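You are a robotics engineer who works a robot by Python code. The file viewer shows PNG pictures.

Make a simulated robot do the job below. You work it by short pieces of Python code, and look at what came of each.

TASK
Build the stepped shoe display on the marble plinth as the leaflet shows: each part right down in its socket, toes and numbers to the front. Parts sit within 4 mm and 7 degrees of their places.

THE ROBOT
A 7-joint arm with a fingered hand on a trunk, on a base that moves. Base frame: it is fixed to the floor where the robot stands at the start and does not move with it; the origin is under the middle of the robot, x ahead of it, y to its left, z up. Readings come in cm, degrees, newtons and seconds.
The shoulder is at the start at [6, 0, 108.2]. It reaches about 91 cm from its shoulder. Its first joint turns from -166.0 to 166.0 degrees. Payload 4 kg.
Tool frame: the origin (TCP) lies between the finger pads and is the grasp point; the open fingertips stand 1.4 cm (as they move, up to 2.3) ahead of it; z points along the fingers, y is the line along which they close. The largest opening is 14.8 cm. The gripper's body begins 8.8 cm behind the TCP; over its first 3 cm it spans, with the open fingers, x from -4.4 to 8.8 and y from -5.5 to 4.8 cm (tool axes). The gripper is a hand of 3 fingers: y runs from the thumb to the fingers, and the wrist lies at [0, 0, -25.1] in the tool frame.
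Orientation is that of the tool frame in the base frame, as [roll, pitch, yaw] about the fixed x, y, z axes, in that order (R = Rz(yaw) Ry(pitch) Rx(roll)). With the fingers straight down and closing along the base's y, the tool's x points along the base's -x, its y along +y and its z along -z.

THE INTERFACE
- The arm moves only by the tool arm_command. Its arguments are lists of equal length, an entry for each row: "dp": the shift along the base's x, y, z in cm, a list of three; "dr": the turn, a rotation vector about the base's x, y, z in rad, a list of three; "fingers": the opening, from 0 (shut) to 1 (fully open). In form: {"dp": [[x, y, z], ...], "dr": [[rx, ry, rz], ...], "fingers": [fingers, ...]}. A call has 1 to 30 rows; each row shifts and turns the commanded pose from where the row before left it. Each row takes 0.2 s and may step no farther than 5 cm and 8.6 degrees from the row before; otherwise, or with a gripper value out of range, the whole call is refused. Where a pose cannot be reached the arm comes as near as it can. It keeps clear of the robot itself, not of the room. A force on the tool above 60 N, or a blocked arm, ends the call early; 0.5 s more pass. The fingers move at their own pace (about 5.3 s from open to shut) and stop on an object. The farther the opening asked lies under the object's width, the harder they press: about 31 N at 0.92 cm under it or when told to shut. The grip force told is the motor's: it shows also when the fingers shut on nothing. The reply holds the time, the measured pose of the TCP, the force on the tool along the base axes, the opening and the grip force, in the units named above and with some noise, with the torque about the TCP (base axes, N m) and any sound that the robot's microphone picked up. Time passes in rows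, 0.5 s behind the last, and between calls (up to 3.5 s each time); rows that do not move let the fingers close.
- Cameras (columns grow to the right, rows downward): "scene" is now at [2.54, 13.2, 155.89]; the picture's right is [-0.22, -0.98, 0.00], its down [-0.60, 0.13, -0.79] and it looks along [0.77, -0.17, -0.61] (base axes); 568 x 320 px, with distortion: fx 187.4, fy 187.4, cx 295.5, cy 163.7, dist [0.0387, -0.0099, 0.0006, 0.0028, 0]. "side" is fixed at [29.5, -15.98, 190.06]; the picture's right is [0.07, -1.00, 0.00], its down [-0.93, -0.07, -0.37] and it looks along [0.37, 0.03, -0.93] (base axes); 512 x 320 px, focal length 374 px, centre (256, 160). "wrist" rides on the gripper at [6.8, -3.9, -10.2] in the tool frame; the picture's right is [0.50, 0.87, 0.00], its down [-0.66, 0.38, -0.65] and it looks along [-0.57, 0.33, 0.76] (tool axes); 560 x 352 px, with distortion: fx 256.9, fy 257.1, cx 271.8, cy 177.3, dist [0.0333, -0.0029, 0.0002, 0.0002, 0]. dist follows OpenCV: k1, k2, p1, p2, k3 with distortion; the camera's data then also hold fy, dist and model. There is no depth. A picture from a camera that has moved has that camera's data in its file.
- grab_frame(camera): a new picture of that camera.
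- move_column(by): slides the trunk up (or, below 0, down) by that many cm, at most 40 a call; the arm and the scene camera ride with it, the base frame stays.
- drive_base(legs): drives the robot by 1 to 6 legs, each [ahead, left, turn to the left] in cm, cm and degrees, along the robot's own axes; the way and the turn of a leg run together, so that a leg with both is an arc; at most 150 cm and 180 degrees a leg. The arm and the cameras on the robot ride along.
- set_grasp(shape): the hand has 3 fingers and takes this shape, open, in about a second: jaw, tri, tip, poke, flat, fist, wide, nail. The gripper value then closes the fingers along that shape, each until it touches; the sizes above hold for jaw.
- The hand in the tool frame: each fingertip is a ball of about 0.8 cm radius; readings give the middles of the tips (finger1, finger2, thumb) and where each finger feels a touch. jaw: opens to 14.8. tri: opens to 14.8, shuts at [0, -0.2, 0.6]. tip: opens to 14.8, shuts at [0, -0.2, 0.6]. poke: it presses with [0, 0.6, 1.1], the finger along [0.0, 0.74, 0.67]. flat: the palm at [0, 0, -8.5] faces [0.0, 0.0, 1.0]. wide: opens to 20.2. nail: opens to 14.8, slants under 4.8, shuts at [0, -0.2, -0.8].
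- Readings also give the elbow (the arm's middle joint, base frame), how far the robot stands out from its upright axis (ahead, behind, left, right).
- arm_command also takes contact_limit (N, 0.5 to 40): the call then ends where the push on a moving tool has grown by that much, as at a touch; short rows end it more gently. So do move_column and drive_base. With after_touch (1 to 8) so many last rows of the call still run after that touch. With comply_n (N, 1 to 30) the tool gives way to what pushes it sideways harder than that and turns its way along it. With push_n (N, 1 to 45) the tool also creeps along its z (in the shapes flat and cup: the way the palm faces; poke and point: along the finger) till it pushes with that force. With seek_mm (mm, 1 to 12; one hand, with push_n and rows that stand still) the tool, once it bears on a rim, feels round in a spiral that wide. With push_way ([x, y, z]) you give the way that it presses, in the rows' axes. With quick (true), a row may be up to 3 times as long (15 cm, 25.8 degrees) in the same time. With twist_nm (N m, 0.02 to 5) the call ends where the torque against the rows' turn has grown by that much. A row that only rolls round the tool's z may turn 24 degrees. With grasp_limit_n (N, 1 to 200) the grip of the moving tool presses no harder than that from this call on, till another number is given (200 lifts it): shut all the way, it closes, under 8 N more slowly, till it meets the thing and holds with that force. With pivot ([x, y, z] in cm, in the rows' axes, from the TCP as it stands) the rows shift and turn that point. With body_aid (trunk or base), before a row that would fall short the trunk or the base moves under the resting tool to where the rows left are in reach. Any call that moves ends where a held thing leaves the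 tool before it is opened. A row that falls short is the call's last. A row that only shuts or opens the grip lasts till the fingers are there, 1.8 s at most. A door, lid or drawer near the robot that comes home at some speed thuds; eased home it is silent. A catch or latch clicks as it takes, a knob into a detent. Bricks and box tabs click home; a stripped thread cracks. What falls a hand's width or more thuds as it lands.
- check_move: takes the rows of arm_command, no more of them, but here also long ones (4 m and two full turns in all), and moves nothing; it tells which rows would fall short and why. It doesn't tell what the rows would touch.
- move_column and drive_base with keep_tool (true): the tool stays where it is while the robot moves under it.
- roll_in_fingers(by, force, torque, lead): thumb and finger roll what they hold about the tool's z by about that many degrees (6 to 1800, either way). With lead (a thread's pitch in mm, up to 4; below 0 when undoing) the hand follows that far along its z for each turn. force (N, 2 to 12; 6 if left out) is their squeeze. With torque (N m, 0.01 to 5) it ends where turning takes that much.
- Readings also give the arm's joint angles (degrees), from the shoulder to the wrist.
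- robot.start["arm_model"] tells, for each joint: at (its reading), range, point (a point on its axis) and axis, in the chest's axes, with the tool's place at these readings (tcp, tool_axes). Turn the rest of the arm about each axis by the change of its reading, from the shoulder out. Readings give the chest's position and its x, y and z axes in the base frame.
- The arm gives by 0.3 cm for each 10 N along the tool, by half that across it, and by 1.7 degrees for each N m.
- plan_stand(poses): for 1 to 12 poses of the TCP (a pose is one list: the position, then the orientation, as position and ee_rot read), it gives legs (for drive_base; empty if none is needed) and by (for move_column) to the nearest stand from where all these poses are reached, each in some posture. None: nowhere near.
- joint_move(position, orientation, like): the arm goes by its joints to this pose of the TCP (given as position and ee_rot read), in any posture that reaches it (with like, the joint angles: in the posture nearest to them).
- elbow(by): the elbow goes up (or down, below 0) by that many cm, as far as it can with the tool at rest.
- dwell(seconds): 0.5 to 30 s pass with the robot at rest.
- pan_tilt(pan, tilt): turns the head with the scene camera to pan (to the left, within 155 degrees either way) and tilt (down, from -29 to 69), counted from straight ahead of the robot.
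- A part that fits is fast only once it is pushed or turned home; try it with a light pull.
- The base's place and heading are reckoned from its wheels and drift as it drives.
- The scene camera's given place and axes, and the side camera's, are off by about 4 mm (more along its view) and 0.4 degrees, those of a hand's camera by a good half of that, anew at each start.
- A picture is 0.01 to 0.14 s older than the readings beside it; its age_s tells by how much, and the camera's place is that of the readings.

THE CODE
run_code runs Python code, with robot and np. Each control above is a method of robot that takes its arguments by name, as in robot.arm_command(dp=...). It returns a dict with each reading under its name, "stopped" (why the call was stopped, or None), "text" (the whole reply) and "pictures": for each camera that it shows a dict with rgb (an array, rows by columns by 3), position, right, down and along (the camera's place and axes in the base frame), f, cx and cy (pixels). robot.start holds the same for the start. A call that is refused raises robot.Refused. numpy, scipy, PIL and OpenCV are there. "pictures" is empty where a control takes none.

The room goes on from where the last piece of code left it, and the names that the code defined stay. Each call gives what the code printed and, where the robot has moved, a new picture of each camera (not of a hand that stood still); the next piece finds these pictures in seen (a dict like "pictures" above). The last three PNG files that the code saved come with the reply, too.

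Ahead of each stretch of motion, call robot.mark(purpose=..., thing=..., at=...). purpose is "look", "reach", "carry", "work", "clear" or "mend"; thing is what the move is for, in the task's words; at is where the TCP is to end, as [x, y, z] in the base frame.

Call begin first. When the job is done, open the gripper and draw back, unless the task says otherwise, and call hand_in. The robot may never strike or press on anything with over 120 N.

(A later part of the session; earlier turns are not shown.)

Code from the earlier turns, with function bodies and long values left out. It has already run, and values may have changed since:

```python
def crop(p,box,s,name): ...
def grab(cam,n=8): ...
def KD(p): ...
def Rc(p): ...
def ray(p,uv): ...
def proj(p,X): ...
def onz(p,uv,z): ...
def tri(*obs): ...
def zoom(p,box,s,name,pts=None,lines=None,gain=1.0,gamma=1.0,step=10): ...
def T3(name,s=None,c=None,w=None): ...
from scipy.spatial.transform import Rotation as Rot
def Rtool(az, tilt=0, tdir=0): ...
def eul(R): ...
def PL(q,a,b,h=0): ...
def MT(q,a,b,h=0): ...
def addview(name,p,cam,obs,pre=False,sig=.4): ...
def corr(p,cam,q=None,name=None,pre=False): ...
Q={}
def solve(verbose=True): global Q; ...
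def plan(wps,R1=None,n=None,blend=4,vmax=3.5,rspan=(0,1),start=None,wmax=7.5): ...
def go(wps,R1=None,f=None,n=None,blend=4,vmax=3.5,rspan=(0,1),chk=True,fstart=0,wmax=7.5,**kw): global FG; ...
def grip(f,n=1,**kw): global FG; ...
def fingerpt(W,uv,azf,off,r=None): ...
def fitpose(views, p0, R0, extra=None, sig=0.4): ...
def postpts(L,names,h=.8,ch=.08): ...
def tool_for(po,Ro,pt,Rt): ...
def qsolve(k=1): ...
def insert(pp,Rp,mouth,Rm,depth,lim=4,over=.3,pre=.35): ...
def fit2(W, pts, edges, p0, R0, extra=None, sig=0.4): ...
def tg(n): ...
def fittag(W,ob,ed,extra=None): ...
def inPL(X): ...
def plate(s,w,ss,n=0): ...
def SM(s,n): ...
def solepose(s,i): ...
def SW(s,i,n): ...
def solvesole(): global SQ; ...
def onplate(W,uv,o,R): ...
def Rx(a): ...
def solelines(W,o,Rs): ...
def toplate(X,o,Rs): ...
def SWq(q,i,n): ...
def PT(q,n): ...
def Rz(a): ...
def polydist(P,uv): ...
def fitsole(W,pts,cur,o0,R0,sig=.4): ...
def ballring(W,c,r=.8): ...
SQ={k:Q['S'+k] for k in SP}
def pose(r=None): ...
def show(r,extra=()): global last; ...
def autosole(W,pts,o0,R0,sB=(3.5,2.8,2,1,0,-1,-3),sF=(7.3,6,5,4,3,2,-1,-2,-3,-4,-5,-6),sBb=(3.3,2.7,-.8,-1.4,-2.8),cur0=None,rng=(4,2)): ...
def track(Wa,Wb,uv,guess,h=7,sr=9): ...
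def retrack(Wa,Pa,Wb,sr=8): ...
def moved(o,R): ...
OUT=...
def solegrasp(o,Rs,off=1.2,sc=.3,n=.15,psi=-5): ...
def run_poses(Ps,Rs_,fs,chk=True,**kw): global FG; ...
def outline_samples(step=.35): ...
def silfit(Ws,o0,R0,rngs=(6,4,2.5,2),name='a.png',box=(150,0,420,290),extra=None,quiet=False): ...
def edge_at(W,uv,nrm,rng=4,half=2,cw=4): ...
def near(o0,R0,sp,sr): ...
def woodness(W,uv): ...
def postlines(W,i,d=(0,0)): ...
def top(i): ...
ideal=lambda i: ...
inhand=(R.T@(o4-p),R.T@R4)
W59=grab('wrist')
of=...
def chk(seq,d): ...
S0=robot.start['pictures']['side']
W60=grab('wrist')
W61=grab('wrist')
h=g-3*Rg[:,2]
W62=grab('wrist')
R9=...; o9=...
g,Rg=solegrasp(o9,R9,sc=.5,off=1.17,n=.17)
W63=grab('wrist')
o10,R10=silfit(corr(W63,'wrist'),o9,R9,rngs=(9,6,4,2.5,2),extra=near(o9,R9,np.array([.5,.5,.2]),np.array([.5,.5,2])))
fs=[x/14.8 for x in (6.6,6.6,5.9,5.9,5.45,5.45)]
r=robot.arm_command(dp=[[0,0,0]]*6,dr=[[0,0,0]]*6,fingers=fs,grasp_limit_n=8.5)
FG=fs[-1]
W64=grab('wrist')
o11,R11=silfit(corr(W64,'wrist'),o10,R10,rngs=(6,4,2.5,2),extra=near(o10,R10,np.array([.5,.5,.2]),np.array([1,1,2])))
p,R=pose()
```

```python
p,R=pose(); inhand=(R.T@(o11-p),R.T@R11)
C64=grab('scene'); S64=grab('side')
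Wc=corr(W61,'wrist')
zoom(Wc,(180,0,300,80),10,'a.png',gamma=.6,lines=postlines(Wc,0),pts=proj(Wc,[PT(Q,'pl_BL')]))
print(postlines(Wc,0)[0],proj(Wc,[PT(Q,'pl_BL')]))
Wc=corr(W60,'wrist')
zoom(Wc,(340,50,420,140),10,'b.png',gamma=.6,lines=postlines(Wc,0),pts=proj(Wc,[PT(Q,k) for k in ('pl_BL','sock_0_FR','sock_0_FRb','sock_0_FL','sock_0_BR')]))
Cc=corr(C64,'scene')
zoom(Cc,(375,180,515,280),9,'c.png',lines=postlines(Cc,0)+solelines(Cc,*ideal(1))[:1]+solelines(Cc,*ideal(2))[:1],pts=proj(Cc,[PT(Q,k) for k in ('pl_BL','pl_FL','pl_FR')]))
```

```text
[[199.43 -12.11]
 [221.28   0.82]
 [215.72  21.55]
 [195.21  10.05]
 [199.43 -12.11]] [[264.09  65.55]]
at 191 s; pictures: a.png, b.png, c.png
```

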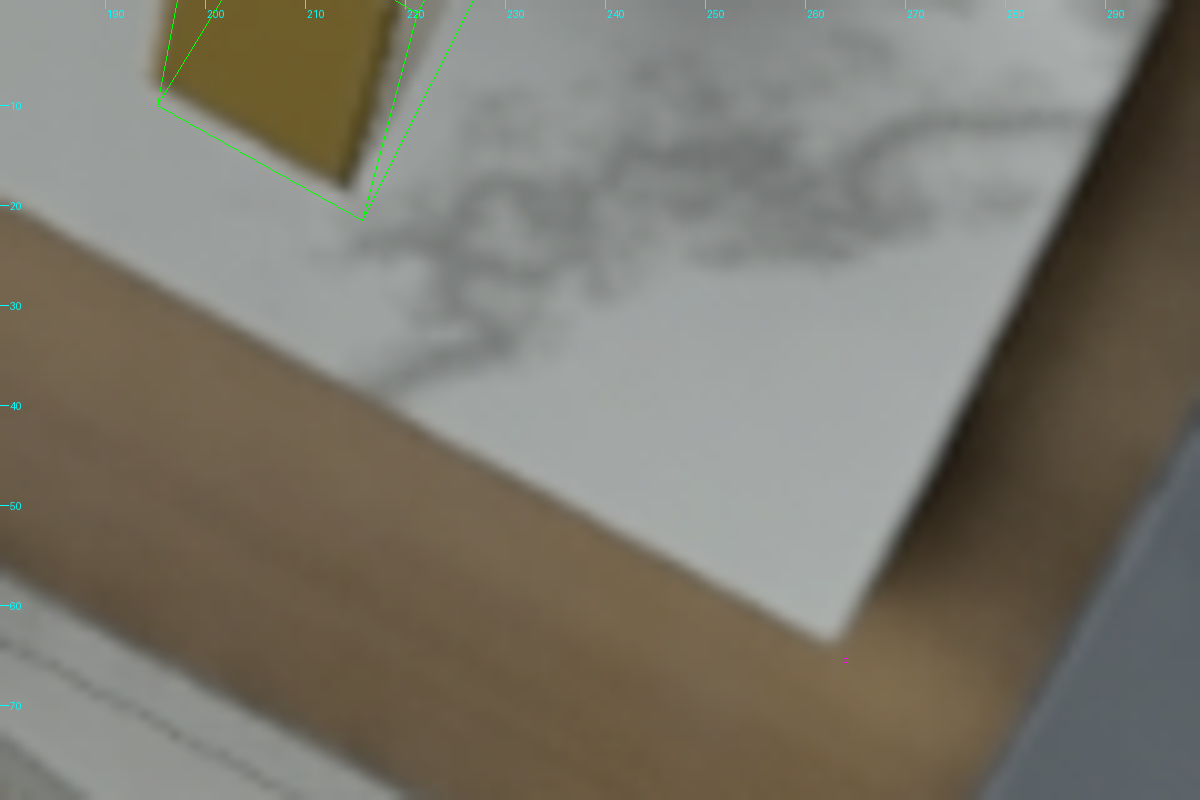

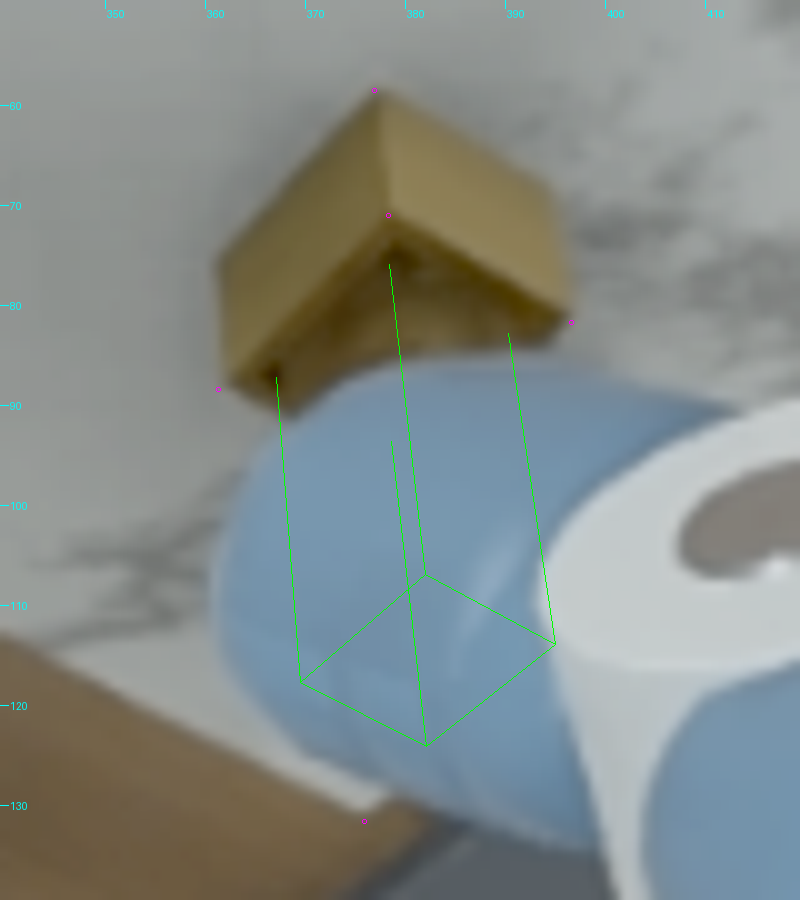

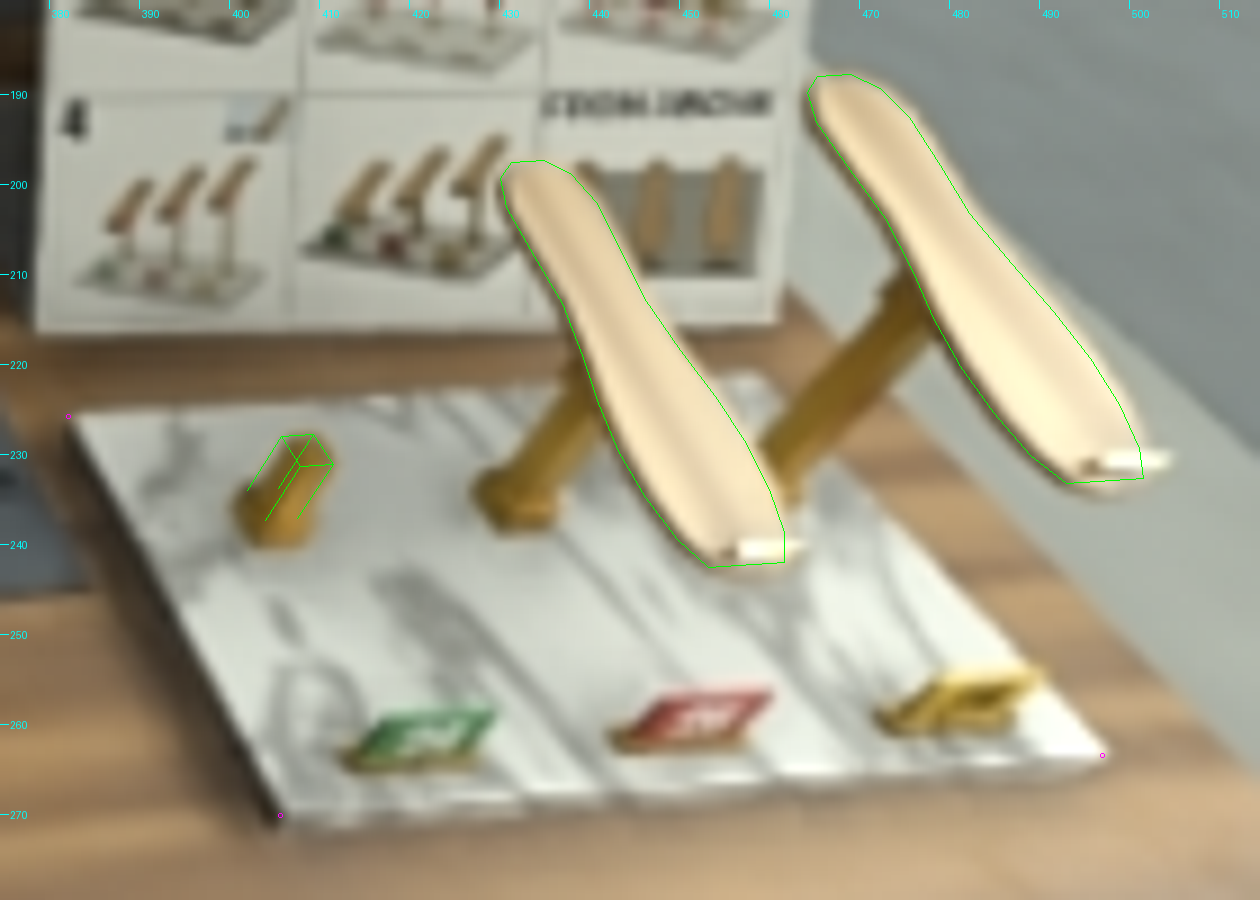

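```python
Wc=corr(W61,'wrist'); zt=top(0)[2]-.08
pl=postlines(Wc,0)[0]
d0=np.mean([onz(Wc,(194.2,7.8),zt)-onz(Wc,pl[3],zt),onz(Wc,(214.3,18.9),zt)-onz(Wc,pl[2],zt)],0)
print('post shift',d0,'corner',onz(Wc,(263,64.5),82.4)-onz(Wc,(264.09,65.55),82.4))
T0=top(0)+d0*.8
pt,Rt=tool_for(o11,R11,T0+[0,0,1.1],Rz(Q['pyaw']+90))
print(pt,eul(Rt))
p,R=pose()
wps=[p+[0,0,8.5],pt+[0,0,2.5],pt]
dp,dr,Pp=plan(wps,Rt,30,[4.5,2.2],3.5,(.13,.9))
RR=R.copy()
for i in range(len(dp)):
    RR=Rot.from_rotvec(dr[i]).as_matrix()@RR
    oo=Pp[i+1]+RR@inhand[0]; Rs=RR@inhand[1]
    print(i,oo,'ends',oo+Rs@plate(SQ,0,OUT[0][0],-.9),oo+Rs@plate(SQ,0,OUT[-1][0],-.9),round(np.degrees(np.linalg.norm(dr[i])),1))
print(robot.check_move(dp=dp.tolist(),dr=dr.tolist(),fingers=[FG]*len(dp))['text'])
```

```text
post shift [-0.14 -0.11  0.  ] corner [-0.08 -0.16  0.  ]
[ 62.71 -19.91  94.03] [np.float64(179.66184796552255), np.float64(18.24774061367663), np.float64(169.15654250584902)]
0 [93.2  11.89 83.  ] ends [91.75  3.07 88.8 ] [94.48 20.28 82.79] 0.0
1 [93.2  11.89 83.44] ends [91.75  3.07 89.24] [94.48 20.28 83.23] 0.0
2 [93.2  11.89 84.17] ends [91.75  3.07 89.97] [94.48 20.28 83.95] 0.0
3 [93.2  11.89 85.18] ends [91.75  3.07 90.98] [94.48 20.28 84.96] 0.0
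4 [93.2  11.89 86.46] ends [91.75  3.07 92.26] [94.48 20.28 86.24] 0.0
5 [93.14 11.83 87.99] ends [91.69  3.01 93.79] [94.42 20.22 87.77] 0.0
6 [92.74 11.42 89.65] ends [91.28  2.6  95.45] [94.02 19.81 89.43] 0.0
7 [91.75 10.29 90.97] ends [90.95  1.4  96.77] [92.41 18.75 90.75] 4.2
8 [90.31  8.68 91.49] ends [90.27 -0.24 97.29] [90.26 17.17 91.27] 4.8
9 [88.71  6.9  91.58] ends [89.48 -2.   97.38] [87.89 15.35 91.36] 5.2
10 [87.02  5.   91.66] ends [88.65 -3.77 97.47] [85.39 13.33 91.44] 5.5
11 [85.26  3.03 91.75] ends [87.78 -5.54 97.56] [82.79 11.15 91.53] 5.8
12 [83.45  0.99 91.85] ends [86.86 -7.26 97.65] [80.15  8.81 91.62] 6.0
13 [81.6  -1.08 91.94] ends [85.88 -8.92 97.74] [77.49  6.35 91.72] 6.1
14 [79.75 -3.16 92.03] ends [ 84.86 -10.49  97.82] [74.86  3.78 91.82] 6.2
15 [77.91 -5.23 92.13] ends [ 83.79 -11.96  97.91] [72.3   1.14 91.93] 6.2
16 [76.09 -7.26 92.22] ends [ 82.66 -13.33  97.99] [69.83 -1.52 92.03] 6.1
17 [74.32 -9.23 92.31] ends [ 81.5  -14.58  98.08] [67.5  -4.18 92.13] 6.0
18 [ 72.61 -11.12  92.4 ] ends [ 80.3  -15.72  98.15] [65.31 -6.78 92.23] 5.8
19 [ 70.98 -12.92  92.48] ends [ 79.08 -16.75  98.22] [63.3  -9.3  92.32] 5.5
20 [ 69.44 -14.59  92.56] ends [ 77.87 -17.68  98.29] [ 61.46 -11.69  92.41] 5.2
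21 [ 68.02 -16.14  92.63] ends [ 76.68 -18.5   98.35] [ 59.83 -13.91  92.49] 4.8
22 [ 66.72 -17.53  92.7 ] ends [ 75.55 -19.23  98.41] [ 58.38 -15.94  92.57] 4.4
23 [ 65.56 -18.77  92.76] ends [ 74.47 -19.94  98.46] [ 57.14 -17.67  92.63] 3.4
24 [ 64.48 -19.87  92.8 ] ends [ 73.4  -21.03  98.5 ] [ 56.06 -18.76  92.67] 0.0
25 [ 63.63 -20.73  92.47] ends [ 72.54 -21.9   98.17] [ 55.21 -19.63  92.34] 0.0
26 [ 63.21 -21.15  91.67] ends [ 72.13 -22.32  97.37] [ 54.79 -20.05  91.55] 0.0
27 [ 63.11 -21.26  90.96] ends [ 72.03 -22.43  96.66] [ 54.69 -20.15  90.84] 0.0
28 [ 63.1  -21.26  90.52] ends [ 72.02 -22.43  96.22] [ 54.68 -20.16  90.4 ] 0.0
29 [ 63.1  -21.26  90.37] ends [ 72.02 -22.43  96.07] [ 54.68 -20.16  90.25] 0.0
every row is in reach
fingertips at the last pose, as now bent (base frame): [[60.6, -17.4, 92.8], [65.6, -18.5, 94.5], [62.1, -24.0, 93.5]]
at 191 s; pictures: scene, wrist, side
```

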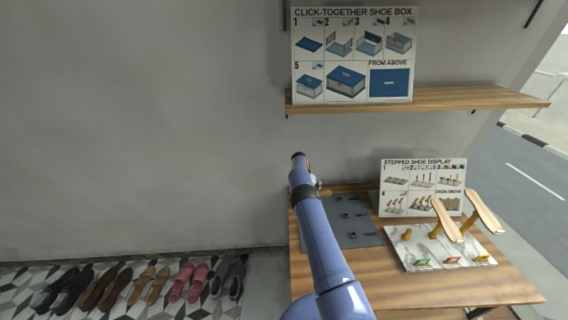

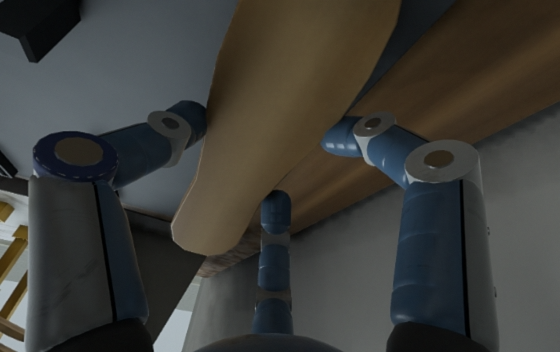

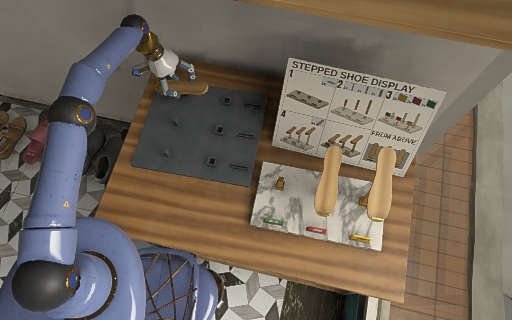

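```python
robot.mark(purpose='carry',thing='third sole onto the short post',at=[float(x) for x in pt-[0,0,3.1]])
r=robot.arm_command(dp=dp.tolist(),dr=dr.tolist(),fingers=[FG]*len(dp)); show(r)
W65=grab('wrist'); S65=grab('side'); C65=grab('scene')
p,R=pose(); o=p+R@inhand[0]; Rs=R@inhand[1]
Wc=corr(W65,'wrist')
o12,R12=silfit(Wc,o,Rs,rngs=(9,6,4,2.5,2),extra=near(o,Rs,.5,2))
print('pred',o-T0,'fit',o12-T0, 'inhand',R.T@(o12-p),eul(R.T@R12))
zoom(Wc,(0,0,560,352),2.5,'b.png',gamma=.6,lines=postlines(Wc,0)+postlines(Wc,1)+solelines(Wc,o12,R12)[2:3],pts=proj(Wc,[PT(Q,'pl_BL')]),step=20)
```

```text
{'t': 197.6, 'position': [62.77, -19.82, 93.87], 'ee_rot': [179.5, 18.3, 168.7], 'force': [0.9, 0.5, -1.1], 'torque': [0.01, 0.0, -0.01], 'finger_gap': 6.21, 'grasp_force': 8.5, 'fingertips': [[2.68, 2.05, 0.38], [-2.59, 1.91, 0.44], [-0.1, -4.19, 0.43]], 'touch': [[2.79, 1.43, 0.28], [-2.65, 1.28, 0.38], [0.1, -3.72, 0.5]], 'joint angles': [71.5, 39.5, 14.7, 96.8, 9.0, 33.3, -146.7]} best [ 62.69 -19.78  93.92]
n 85 med res 0.25 pose [ 63.04 -21.1   90.28] [ 0.64  0.11 82.6 ] sd [0.03 0.04 0.02] [0.78 0.27 0.22]
 tips [array([ 3.47,  3.07, -0.27]), array([ 2.99, -2.18, -0.28]), array([-2.94,  0.71, -0.23])] tcp [1.26 0.54 0.16]
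 touch [array([ 2.86,  3.22, -0.16]), array([ 2.36, -2.2 , -0.21]), array([-2.45,  0.87, -0.3 ])]
pred [-0.02  0.14  0.98] fit [-0.06  0.17  1.01] inhand [ 0.57 -1.26  3.63] [np.float64(-161.0682926238924), np.float64(0.6206055427887166), np.float64(86.25966061602034)]
at 198 s; pictures: scene, wrist, side, a.png, b.png
```

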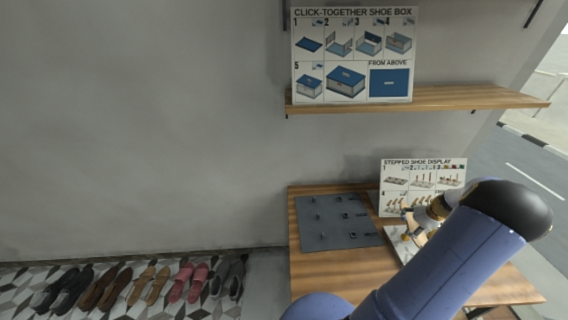

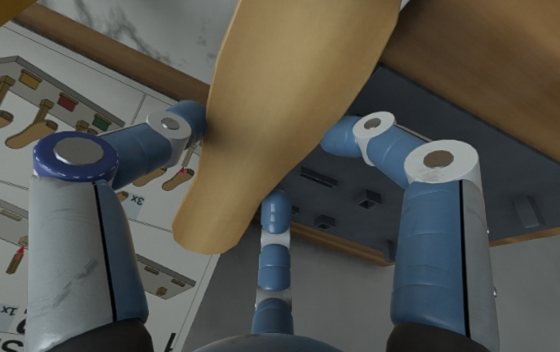

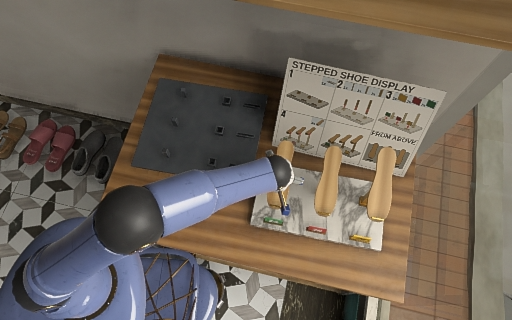

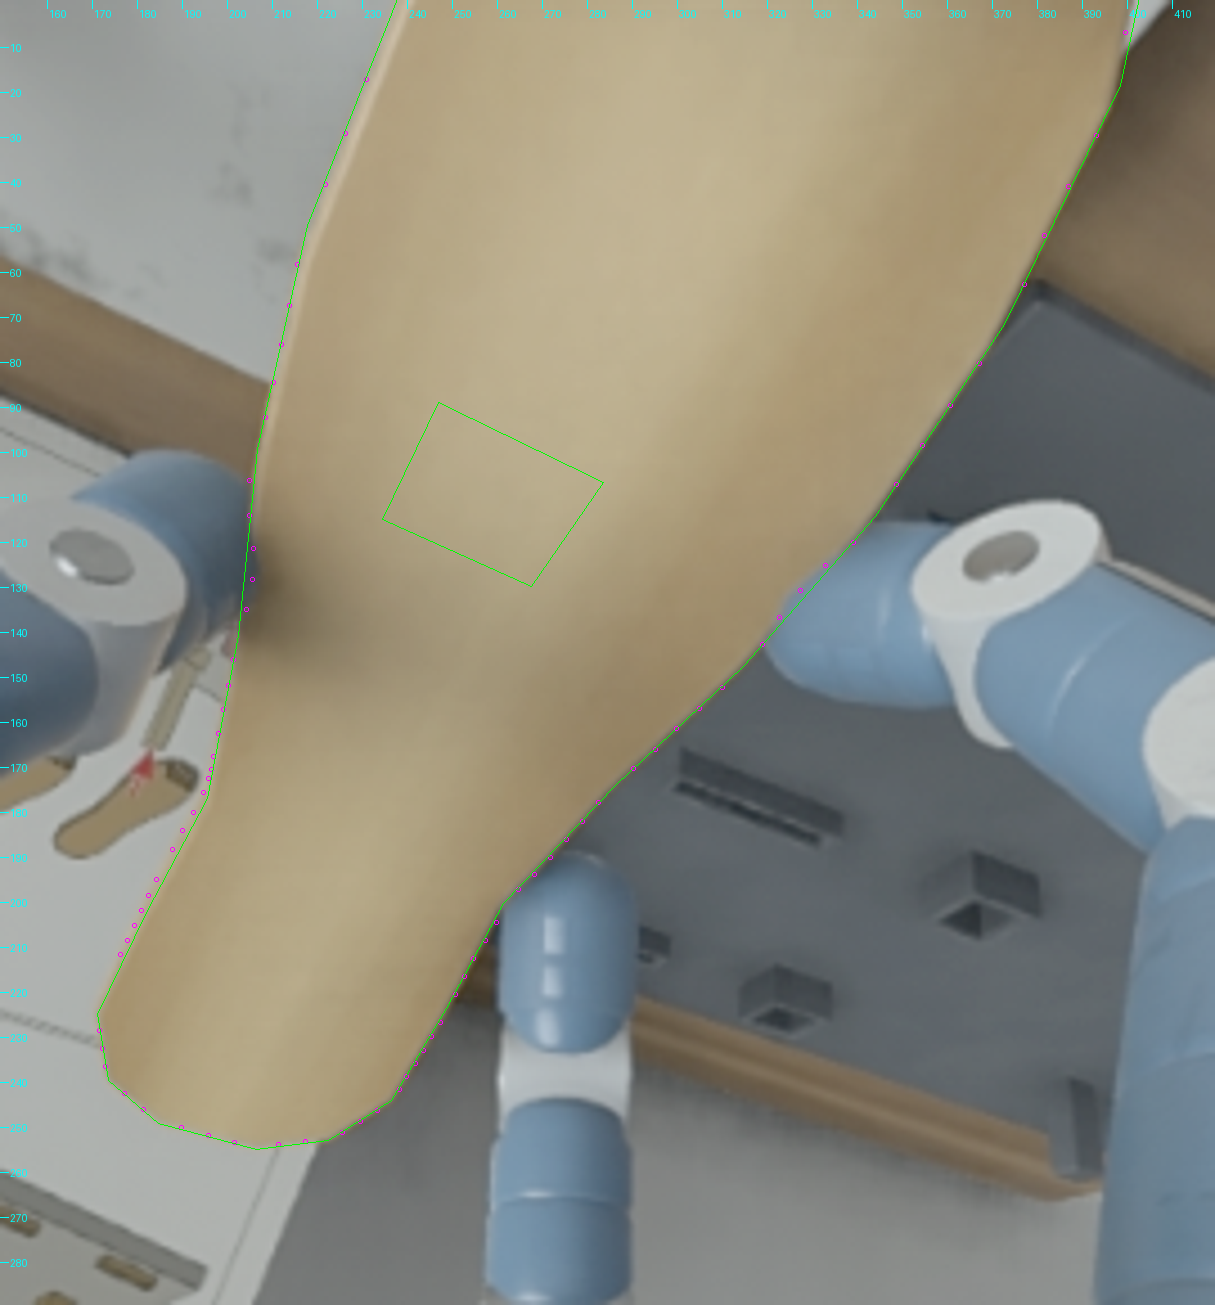

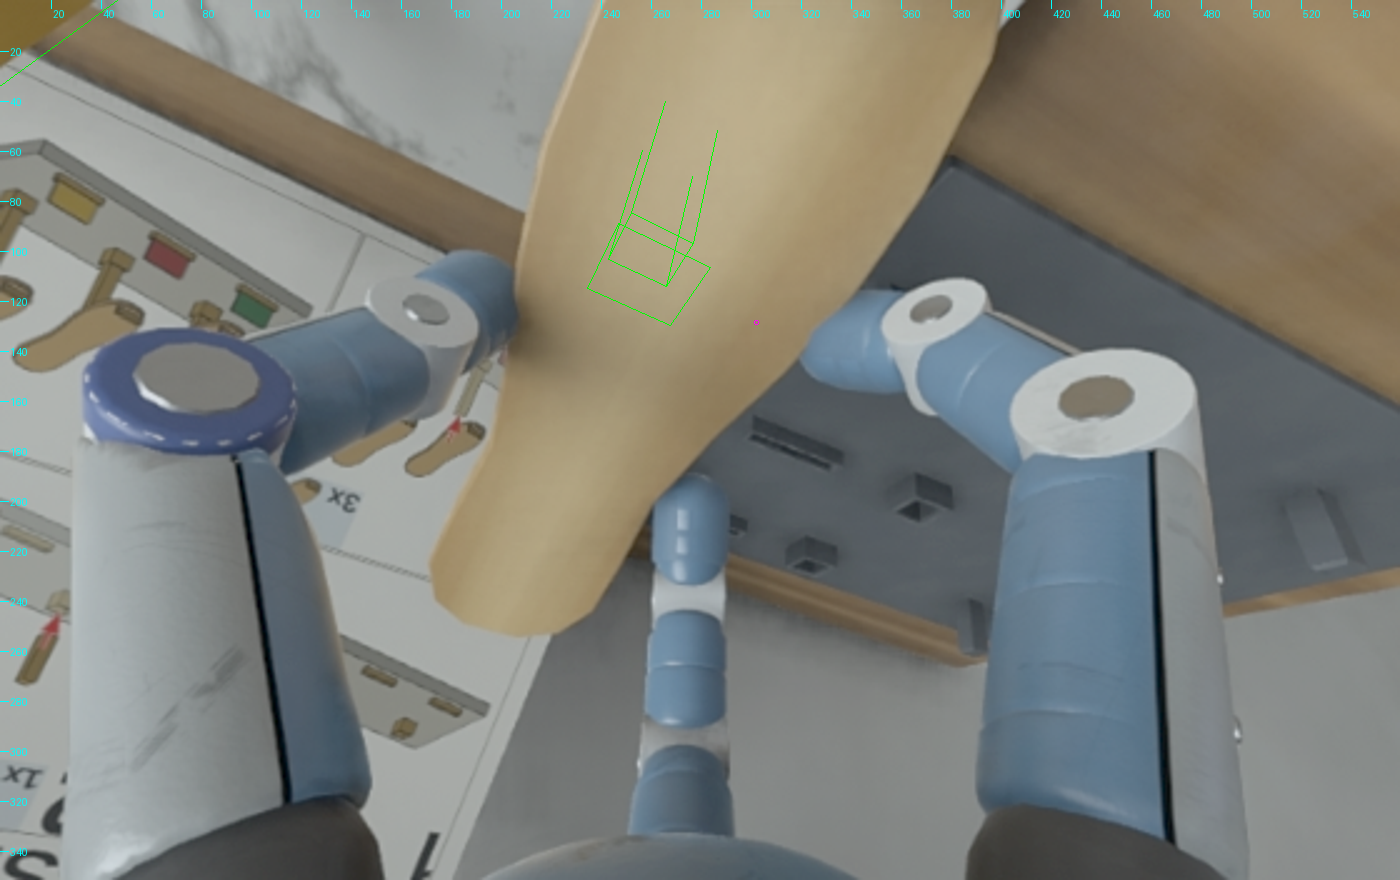

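```python
def avg(cam,n=6):
    ps=[grab(cam) for _ in range(n)]; q=dict(ps[0]); q['rgb']=np.mean([x['rgb'] for x in ps],0); return q
SA=avg('side'); Sc=corr(SA,'side')
oi,Ri=ideal(0)
zoom(Sc,(255,132,400,228),10,'a.png',lines=solelines(Sc,oi+[0,0,3.0],Ri)[:1]+solelines(Sc,*ideal(1))[:1]+solelines(Sc,*ideal(2))[:1])
BL,BR,FL=[PT(Q,k) for k in ('pl_BL','pl_BR','pl_FL')]
def edgeres(Wc,A,B,ts):
    out=[]
    d=(B-A)/np.linalg.norm(B-A); nrm=np.array([-d[1],d[0],0])
    for t in ts:
        X=A+d*t; u,u2=proj(Wc,[X,X+.1*d])
        if not(3<u[0]<556 and 2<u[1]<348): continue
        tt=(u2-u)/np.linalg.norm(u2-u); nn=np.array([-tt[1],tt[0]])
        q,gm=edge_at(Wc,u,nn,4,1)
        out.append((t,np.round(u),round(float((onz(Wc,q,A[2])-X)@nrm),2),round(float(gm),2)))
    print('normal',nrm); [print('  ',x) for x in out]
for nm,W in (('W65',W65),('W61',W61),('W59',W59),('W60',W60)):
    Wq=corr(W,'wrist'); print(nm)
    edgeres(Wq,BL,BR,{'W65':(11,13,15,17,19),'W61':(1,3,6,9),'W59':(22,24,26,28),'W60':(3,5,7,9,22,24)}[nm])
    edgeres(Wq,BL,FL,{'W65':(11.8,12,12.2,12.4),'W61':(1,3,5,6),'W59':(8,10,12),'W60':(10,12,14)}[nm])
zoom(Wc,(370,0,430,40),16,'b.png',gamma=.6,lines=[proj(Wc,[BL+(FL-BL)*t for t in np.linspace(0,.7,30)])])
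CA=avg('scene'); Cc=corr(CA,'scene')
zoom(Cc,(380,195,450,265),14,'c.png',lines=solelines(Cc,oi+[0,0,3.0],Ri)[0:3:2]+postlines(Cc,0))
```

```text
W65
normal [ 0.99 -0.13  0.  ]
   (11, array([198.,  80.]), 0.02, 0.36)
   (13, array([176.,  69.]), 0.03, 0.35)
   (15, array([153.,  58.]), 0.01, 0.31)
   (17, array([128.,  46.]), 0.03, 0.35)
   (19, array([101.,  33.]), 0.01, 0.35)
normal [-0.13 -0.99  0.  ]
   (11.8, array([394.,  22.]), -0.17, 0.22)
   (12, array([397.,  19.]), -0.02, 0.2)
   (12.2, array([399.,  16.]), 0.11, 0.2)
   (12.4, array([402.,  13.]), 0.22, 0.21)
W61
normal [ 0.99 -0.13  0.  ]
   (1, array([256.,  61.]), -0.06, 0.41)
   (3, array([240.,  53.]), -0.06, 0.39)
   (6, array([215.,  39.]), -0.08, 0.31)
   (9, array([187.,  25.]), -0.08, 0.35)
normal [-0.13 -0.99  0.  ]
   (1, array([268.,  59.]), 0.13, 0.36)
   (3, array([275.,  43.]), 0.12, 0.35)
   (5, array([284.,  26.]), 0.12, 0.34)
   (6, array([289.,  17.]), 0.11, 0.34)
W59
normal [ 0.99 -0.13  0.  ]
   (22, array([219.,  75.]), -0.37, 0.01)
   (24, array([198.,  65.]), -0.05, 0.35)
   (26, array([177.,  55.]), -0.04, 0.38)
   (28, array([154.,  44.]), -0.04, 0.4)
normal [-0.13 -0.99  0.  ]
   (8, array([460., 116.]), 0.15, 0.24)
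   (10, array([483., 102.]), 0.13, 0.33)
   (12, array([510.,  85.]), 0.12, 0.4)
W60
normal [ 0.99 -0.13  0.  ]
   (3, array([359., 123.]), -0.04, 0.37)
   (5, array([347., 117.]), -0.04, 0.35)
   (7, array([335., 111.]), -0.04, 0.35)
   (9, array([322., 104.]), -0.05, 0.33)
   (22, array([227.,  56.]), -0.02, 0.18)
   (24, array([210.,  48.]), -0.01, 0.35)
normal [-0.13 -0.99  0.  ]
   (10, array([446.,  77.]), 0.05, 0.32)
   (12, array([466.,  62.]), 0.05, 0.4)
   (14, array([488.,  45.]), 0.06, 0.39)
at 198 s; pictures: a.png, b.png, c.png
```

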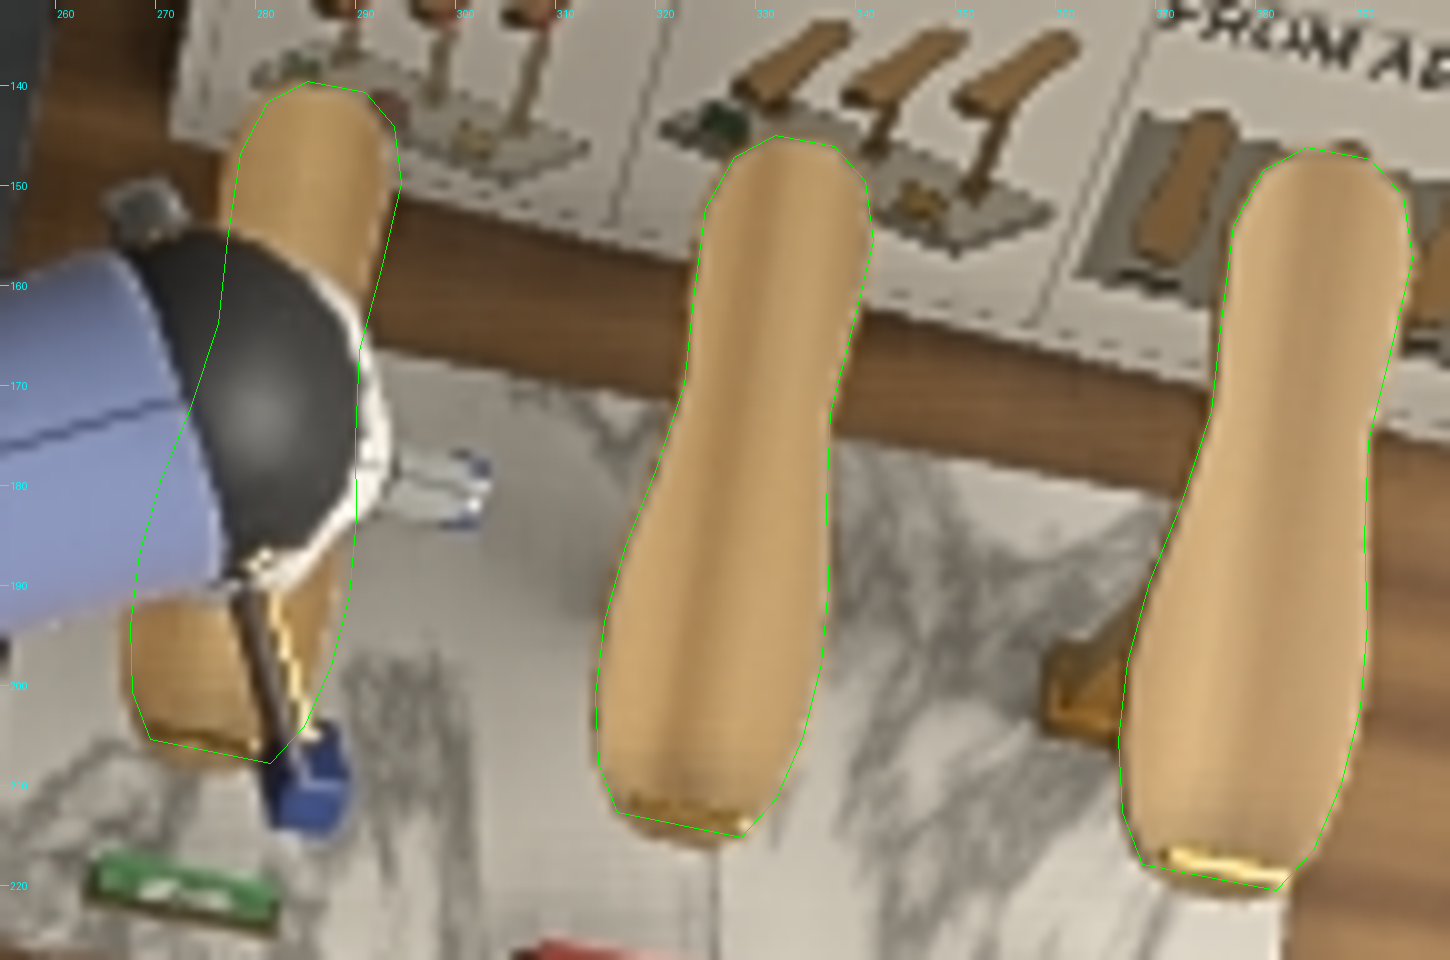

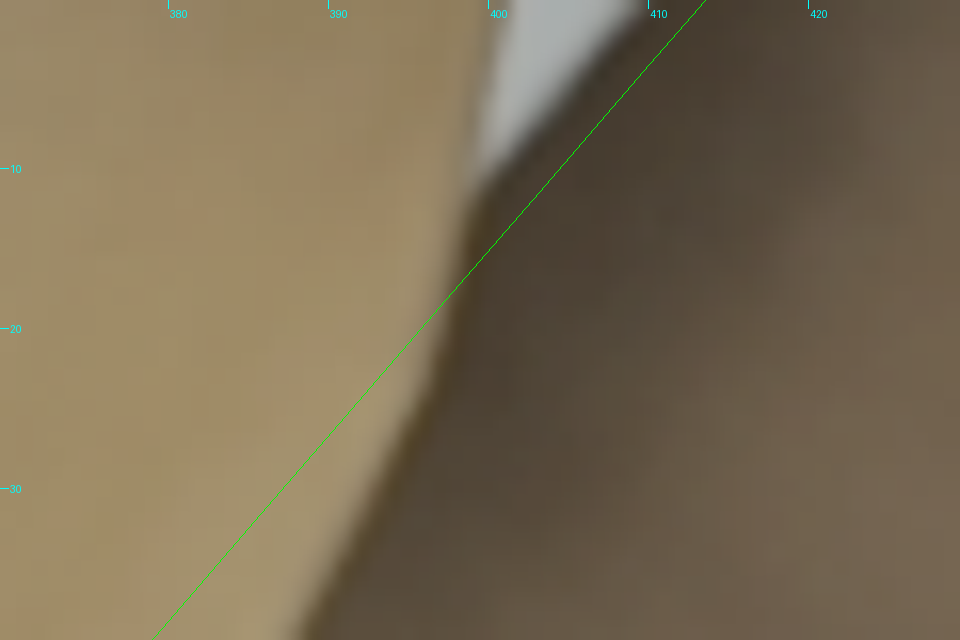

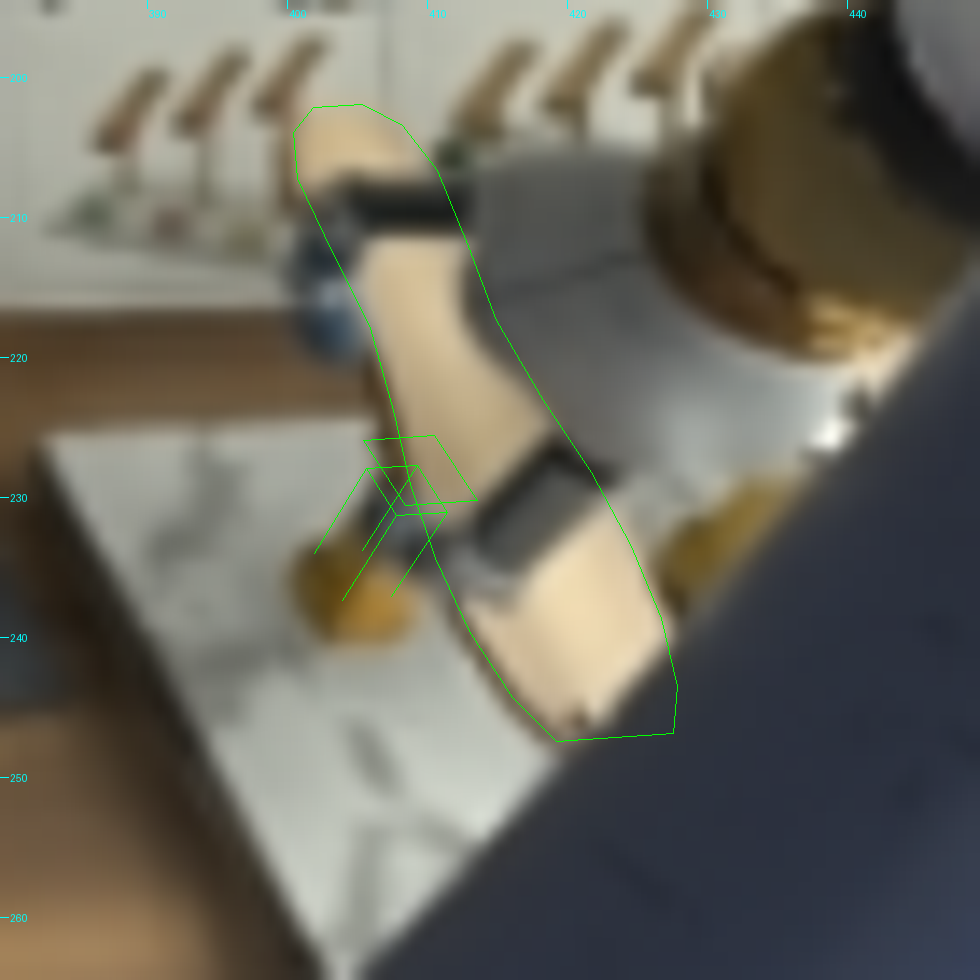

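```python
p,R=pose(); inhand=(R.T@(o12-p),R.T@R12)
dp=[[.09,-.16,-.25],[.04,-.07,-.35]]+[[0,0,-.3]]*3+[[0,0,-.4]]*3+[[0,0,-.22]]*3
r=robot.arm_command(dp=dp,dr=[[0,0,0]]*len(dp),fingers=[FG]*len(dp),contact_limit=3.5); show(r)
W66=grab('wrist'); p,R=pose(); o=p+R@inhand[0]; Rs=R@inhand[1]
o13,R13=silfit(corr(W66,'wrist'),o,Rs,rngs=(9,6,4,2.5,2),extra=near(o,Rs,.5,2))
print('pred',o-top(0),'fit',o13-top(0))
SA=avg('side'); Sc=corr(SA,'side')
zoom(Sc,(255,132,400,228),10,'b.png',lines=sum([solelines(Sc,*ideal(i))[:1] for i in range(3)],[]))
```

```text
{'stopped': "stopped in row 11: the force on the tool changed by as much as was asked; the commanded pose now lies on the row's line, as far along as the tool got", 't': 200.4, 'position': [62.95, -20.13, 90.99], 'ee_rot': [179.6, 18.3, 168.7], 'force': [0.2, -1.1, -0.4], 'torque': [-0.03, 0.06, 0.0], 'finger_gap': 6.14, 'grasp_force': 8.4, 'fingertips': [[2.68, 2.05, 0.38], [-2.46, 1.76, 0.37], [-0.1, -4.19, 0.43]], 'touch': [[2.69, 1.39, 0.45], [-2.62, 1.17, 0.44], [0.06, -3.73, 0.49]], 'joint angles': [71.4, 43.2, 14.7, 96.5, 8.4, 29.9, -147.1]} best [ 62.91 -20.09  90.9 ]
n 86 med res 0.30 pose [ 63.33 -21.42  87.28] [ 0.33  0.07 82.33] sd [0.04 0.04 0.02] [0.81 0.26 0.23]
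 tips [array([ 3.45,  3.14, -0.25]), array([ 2.85, -1.97, -0.22]), array([-2.94,  0.75, -0.22])] tcp [1.25 0.59 0.16]
 touch [array([ 2.8 ,  3.19, -0.31]), array([ 2.25, -2.09, -0.28]), array([-2.47,  0.88, -0.28])]
pred [ 0.05 -0.24 -2.01] fit [ 0.12 -0.24 -2.  ]
at 200 s; pictures: scene, wrist, side, a.png, b.png
```

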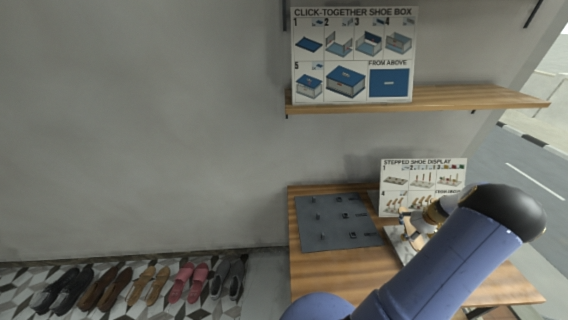

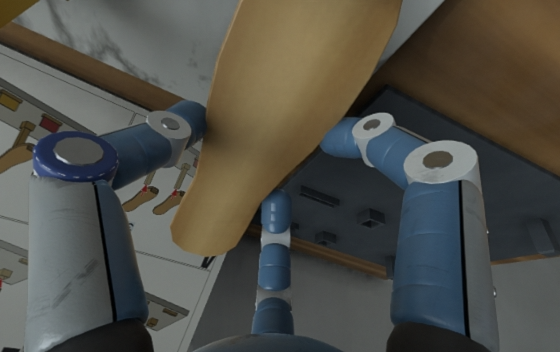

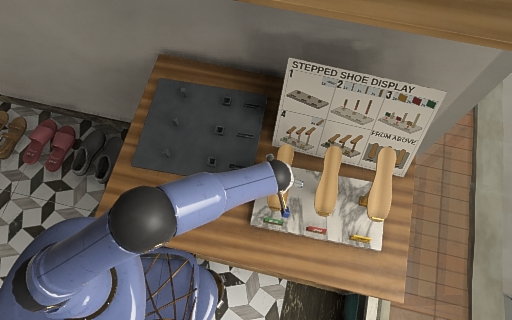

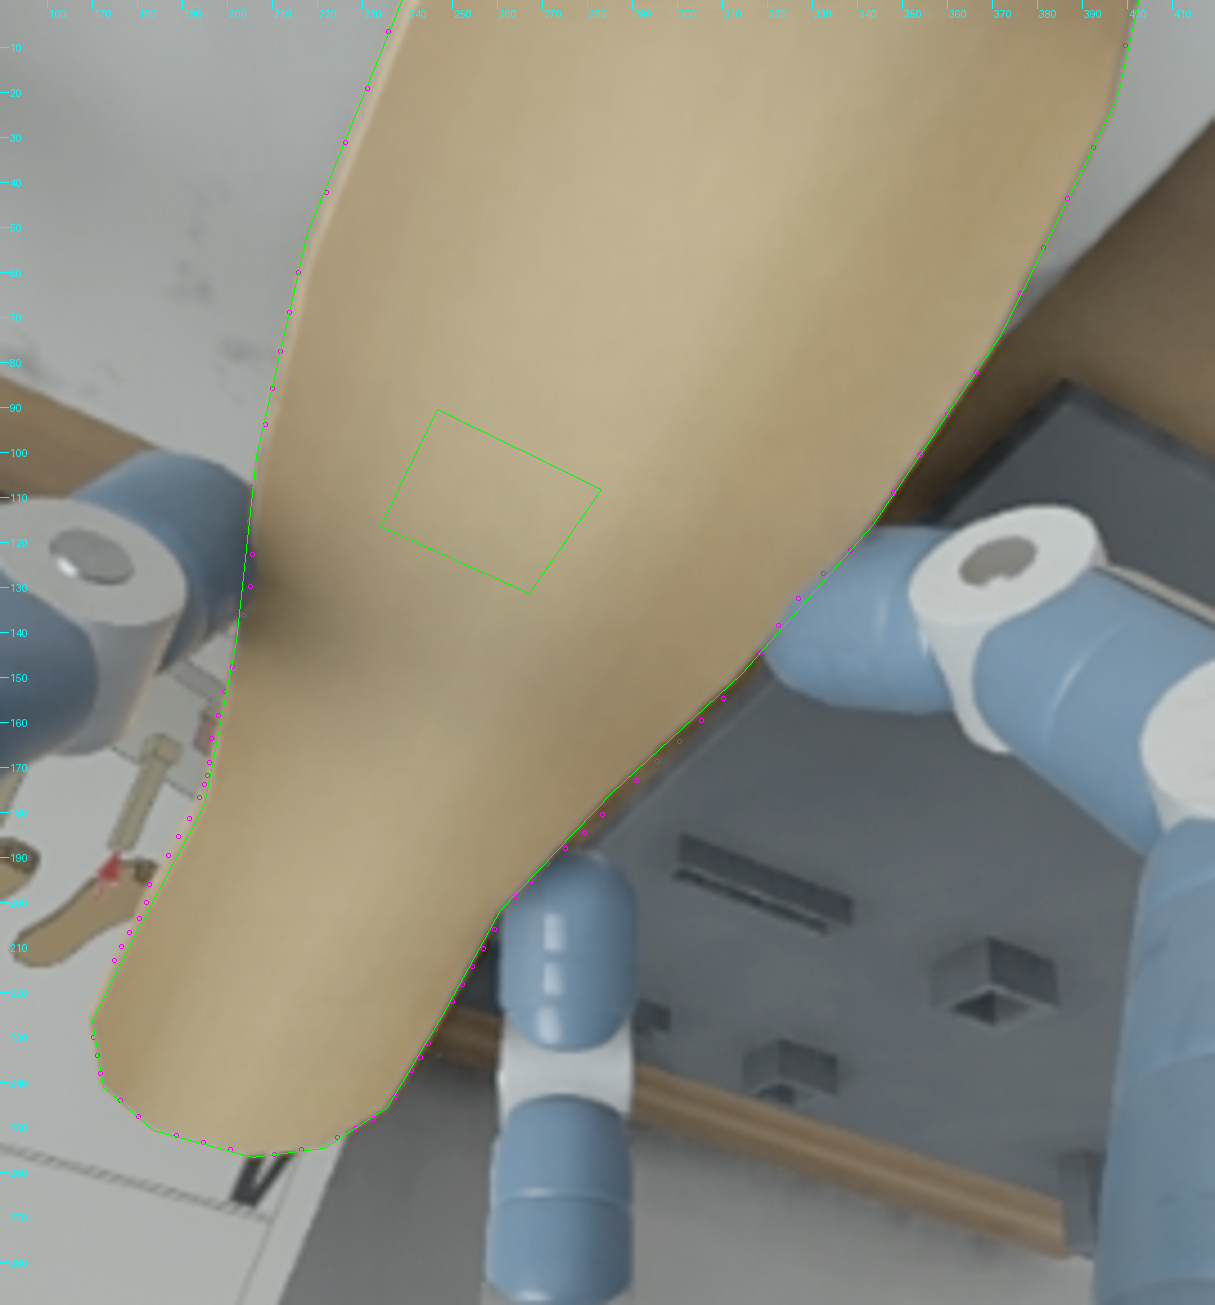

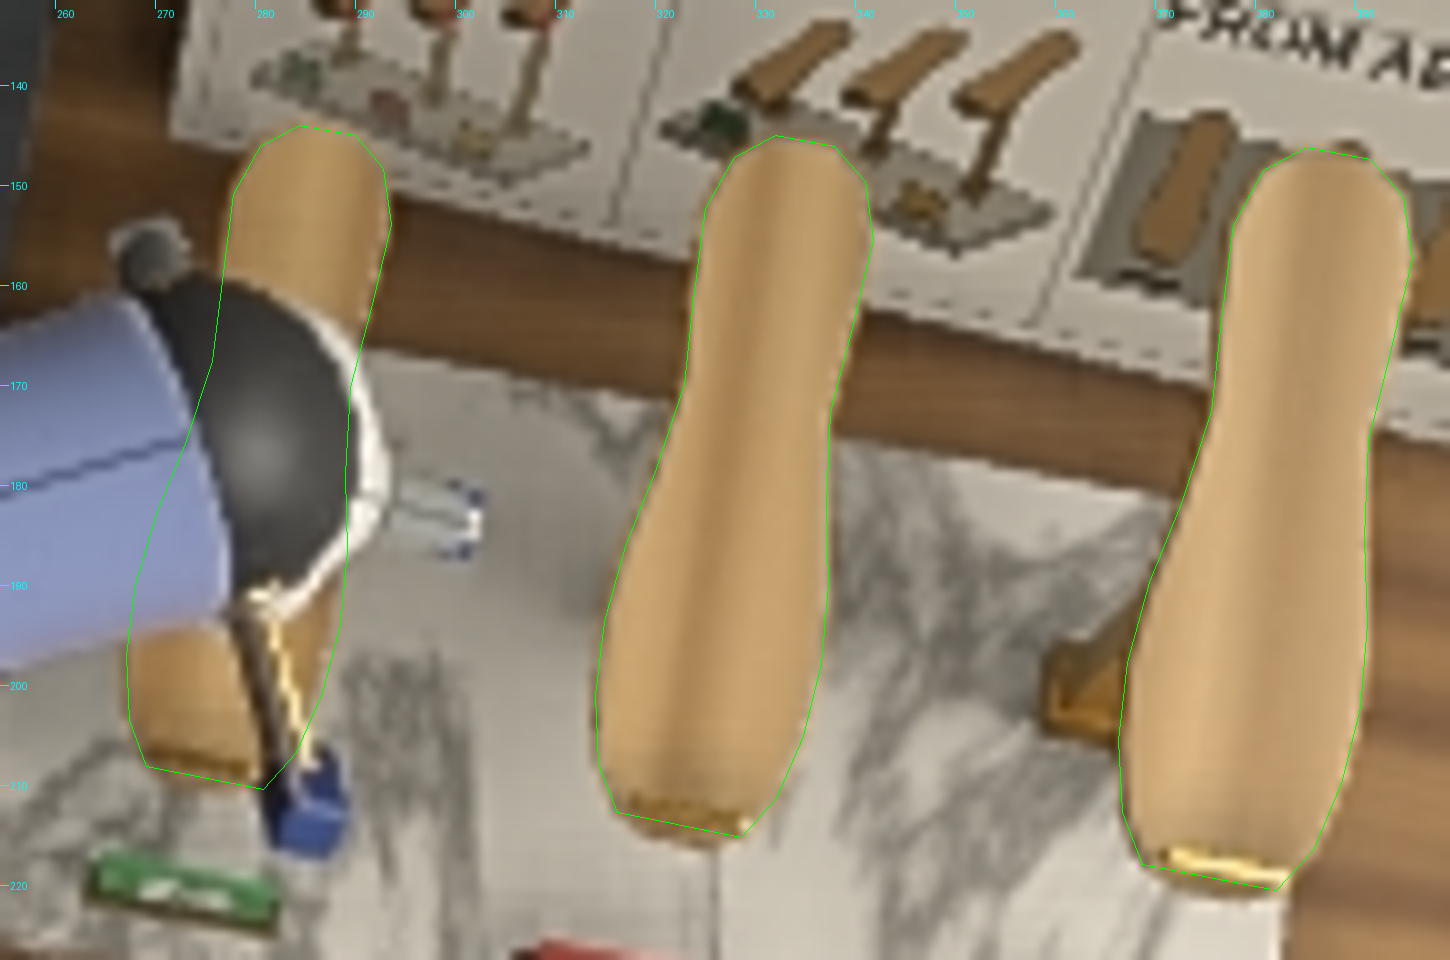

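```python
p,R=pose(); q=np.array([55.,-10.,106.])
robot.mark(purpose='clear',thing='third sole on the short post',at=q.tolist())
wps=[p-9*R[:,2],q]
dp,dr,Pp=plan(wps,None,12,4)
print(robot.check_move(dp=dp.tolist(),dr=dr.tolist(),fingers=[FG]*len(dp))['text'])
grip(9.6/14.8,4)
go(wps,n=12,blend=4,f=1.0,fstart=6)
SA=avg('side'); Sc=corr(SA,'side')
zoom(Sc,(245,132,405,255),9,'a.png',lines=sum([solelines(Sc,*ideal(i))[:1] for i in range(3)],[]))
zoom(Sc,(100,40,460,280),4,'b.png',step=50)
zoom(S0,(100,40,460,280),4,'c.png',step=50)
```

```text
every row is in reach
fingertips at the last pose, as now bent (base frame): [[52.9, -7.6, 104.9], [57.7, -8.7, 106.5], [54.3, -14.1, 105.6]]
{'t': 202.0, 'position': [62.96, -20.13, 90.96], 'ee_rot': [179.6, 18.3, 168.7], 'force': [-0.7, -0.1, -0.2], 'mean force': [-0.19, -0.2, 0.21], 'torque': [-0.03, 0.01, 0.0], 'finger_gap': 9.71, 'grasp_force': 0.2, 'fingertips': [[4.77, 2.83, 0.54], [-4.79, 2.73, 0.4], [-0.1, -5.64, 0.61]], 'joint angles': [71.4, 43.2, 14.8, 96.5, 8.5, 29.9, -147.2]} best [ 62.91 -20.1   90.86]
{'t': 204.8, 'position': [54.85, -10.06, 106.17], 'ee_rot': [179.6, 18.3, 168.7], 'force': [0.6, -0.3, 0.6], 'torque': [0.0, 0.05, 0.07], 'finger_gap': 14.6, 'grasp_force': 0.0, 'fingertips': [[7.09, 4.08, 0.62], [-7.12, 4.07, 0.57], [0.06, -8.2, 0.55]], 'joint angles': [82.4, 9.8, 20.2, 118.4, 16.8, 42.2, -152.8]} best [ 54.92  -9.99 106.08]
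at 205 s; pictures: scene, wrist, side, a.png, b.png, c.png
```

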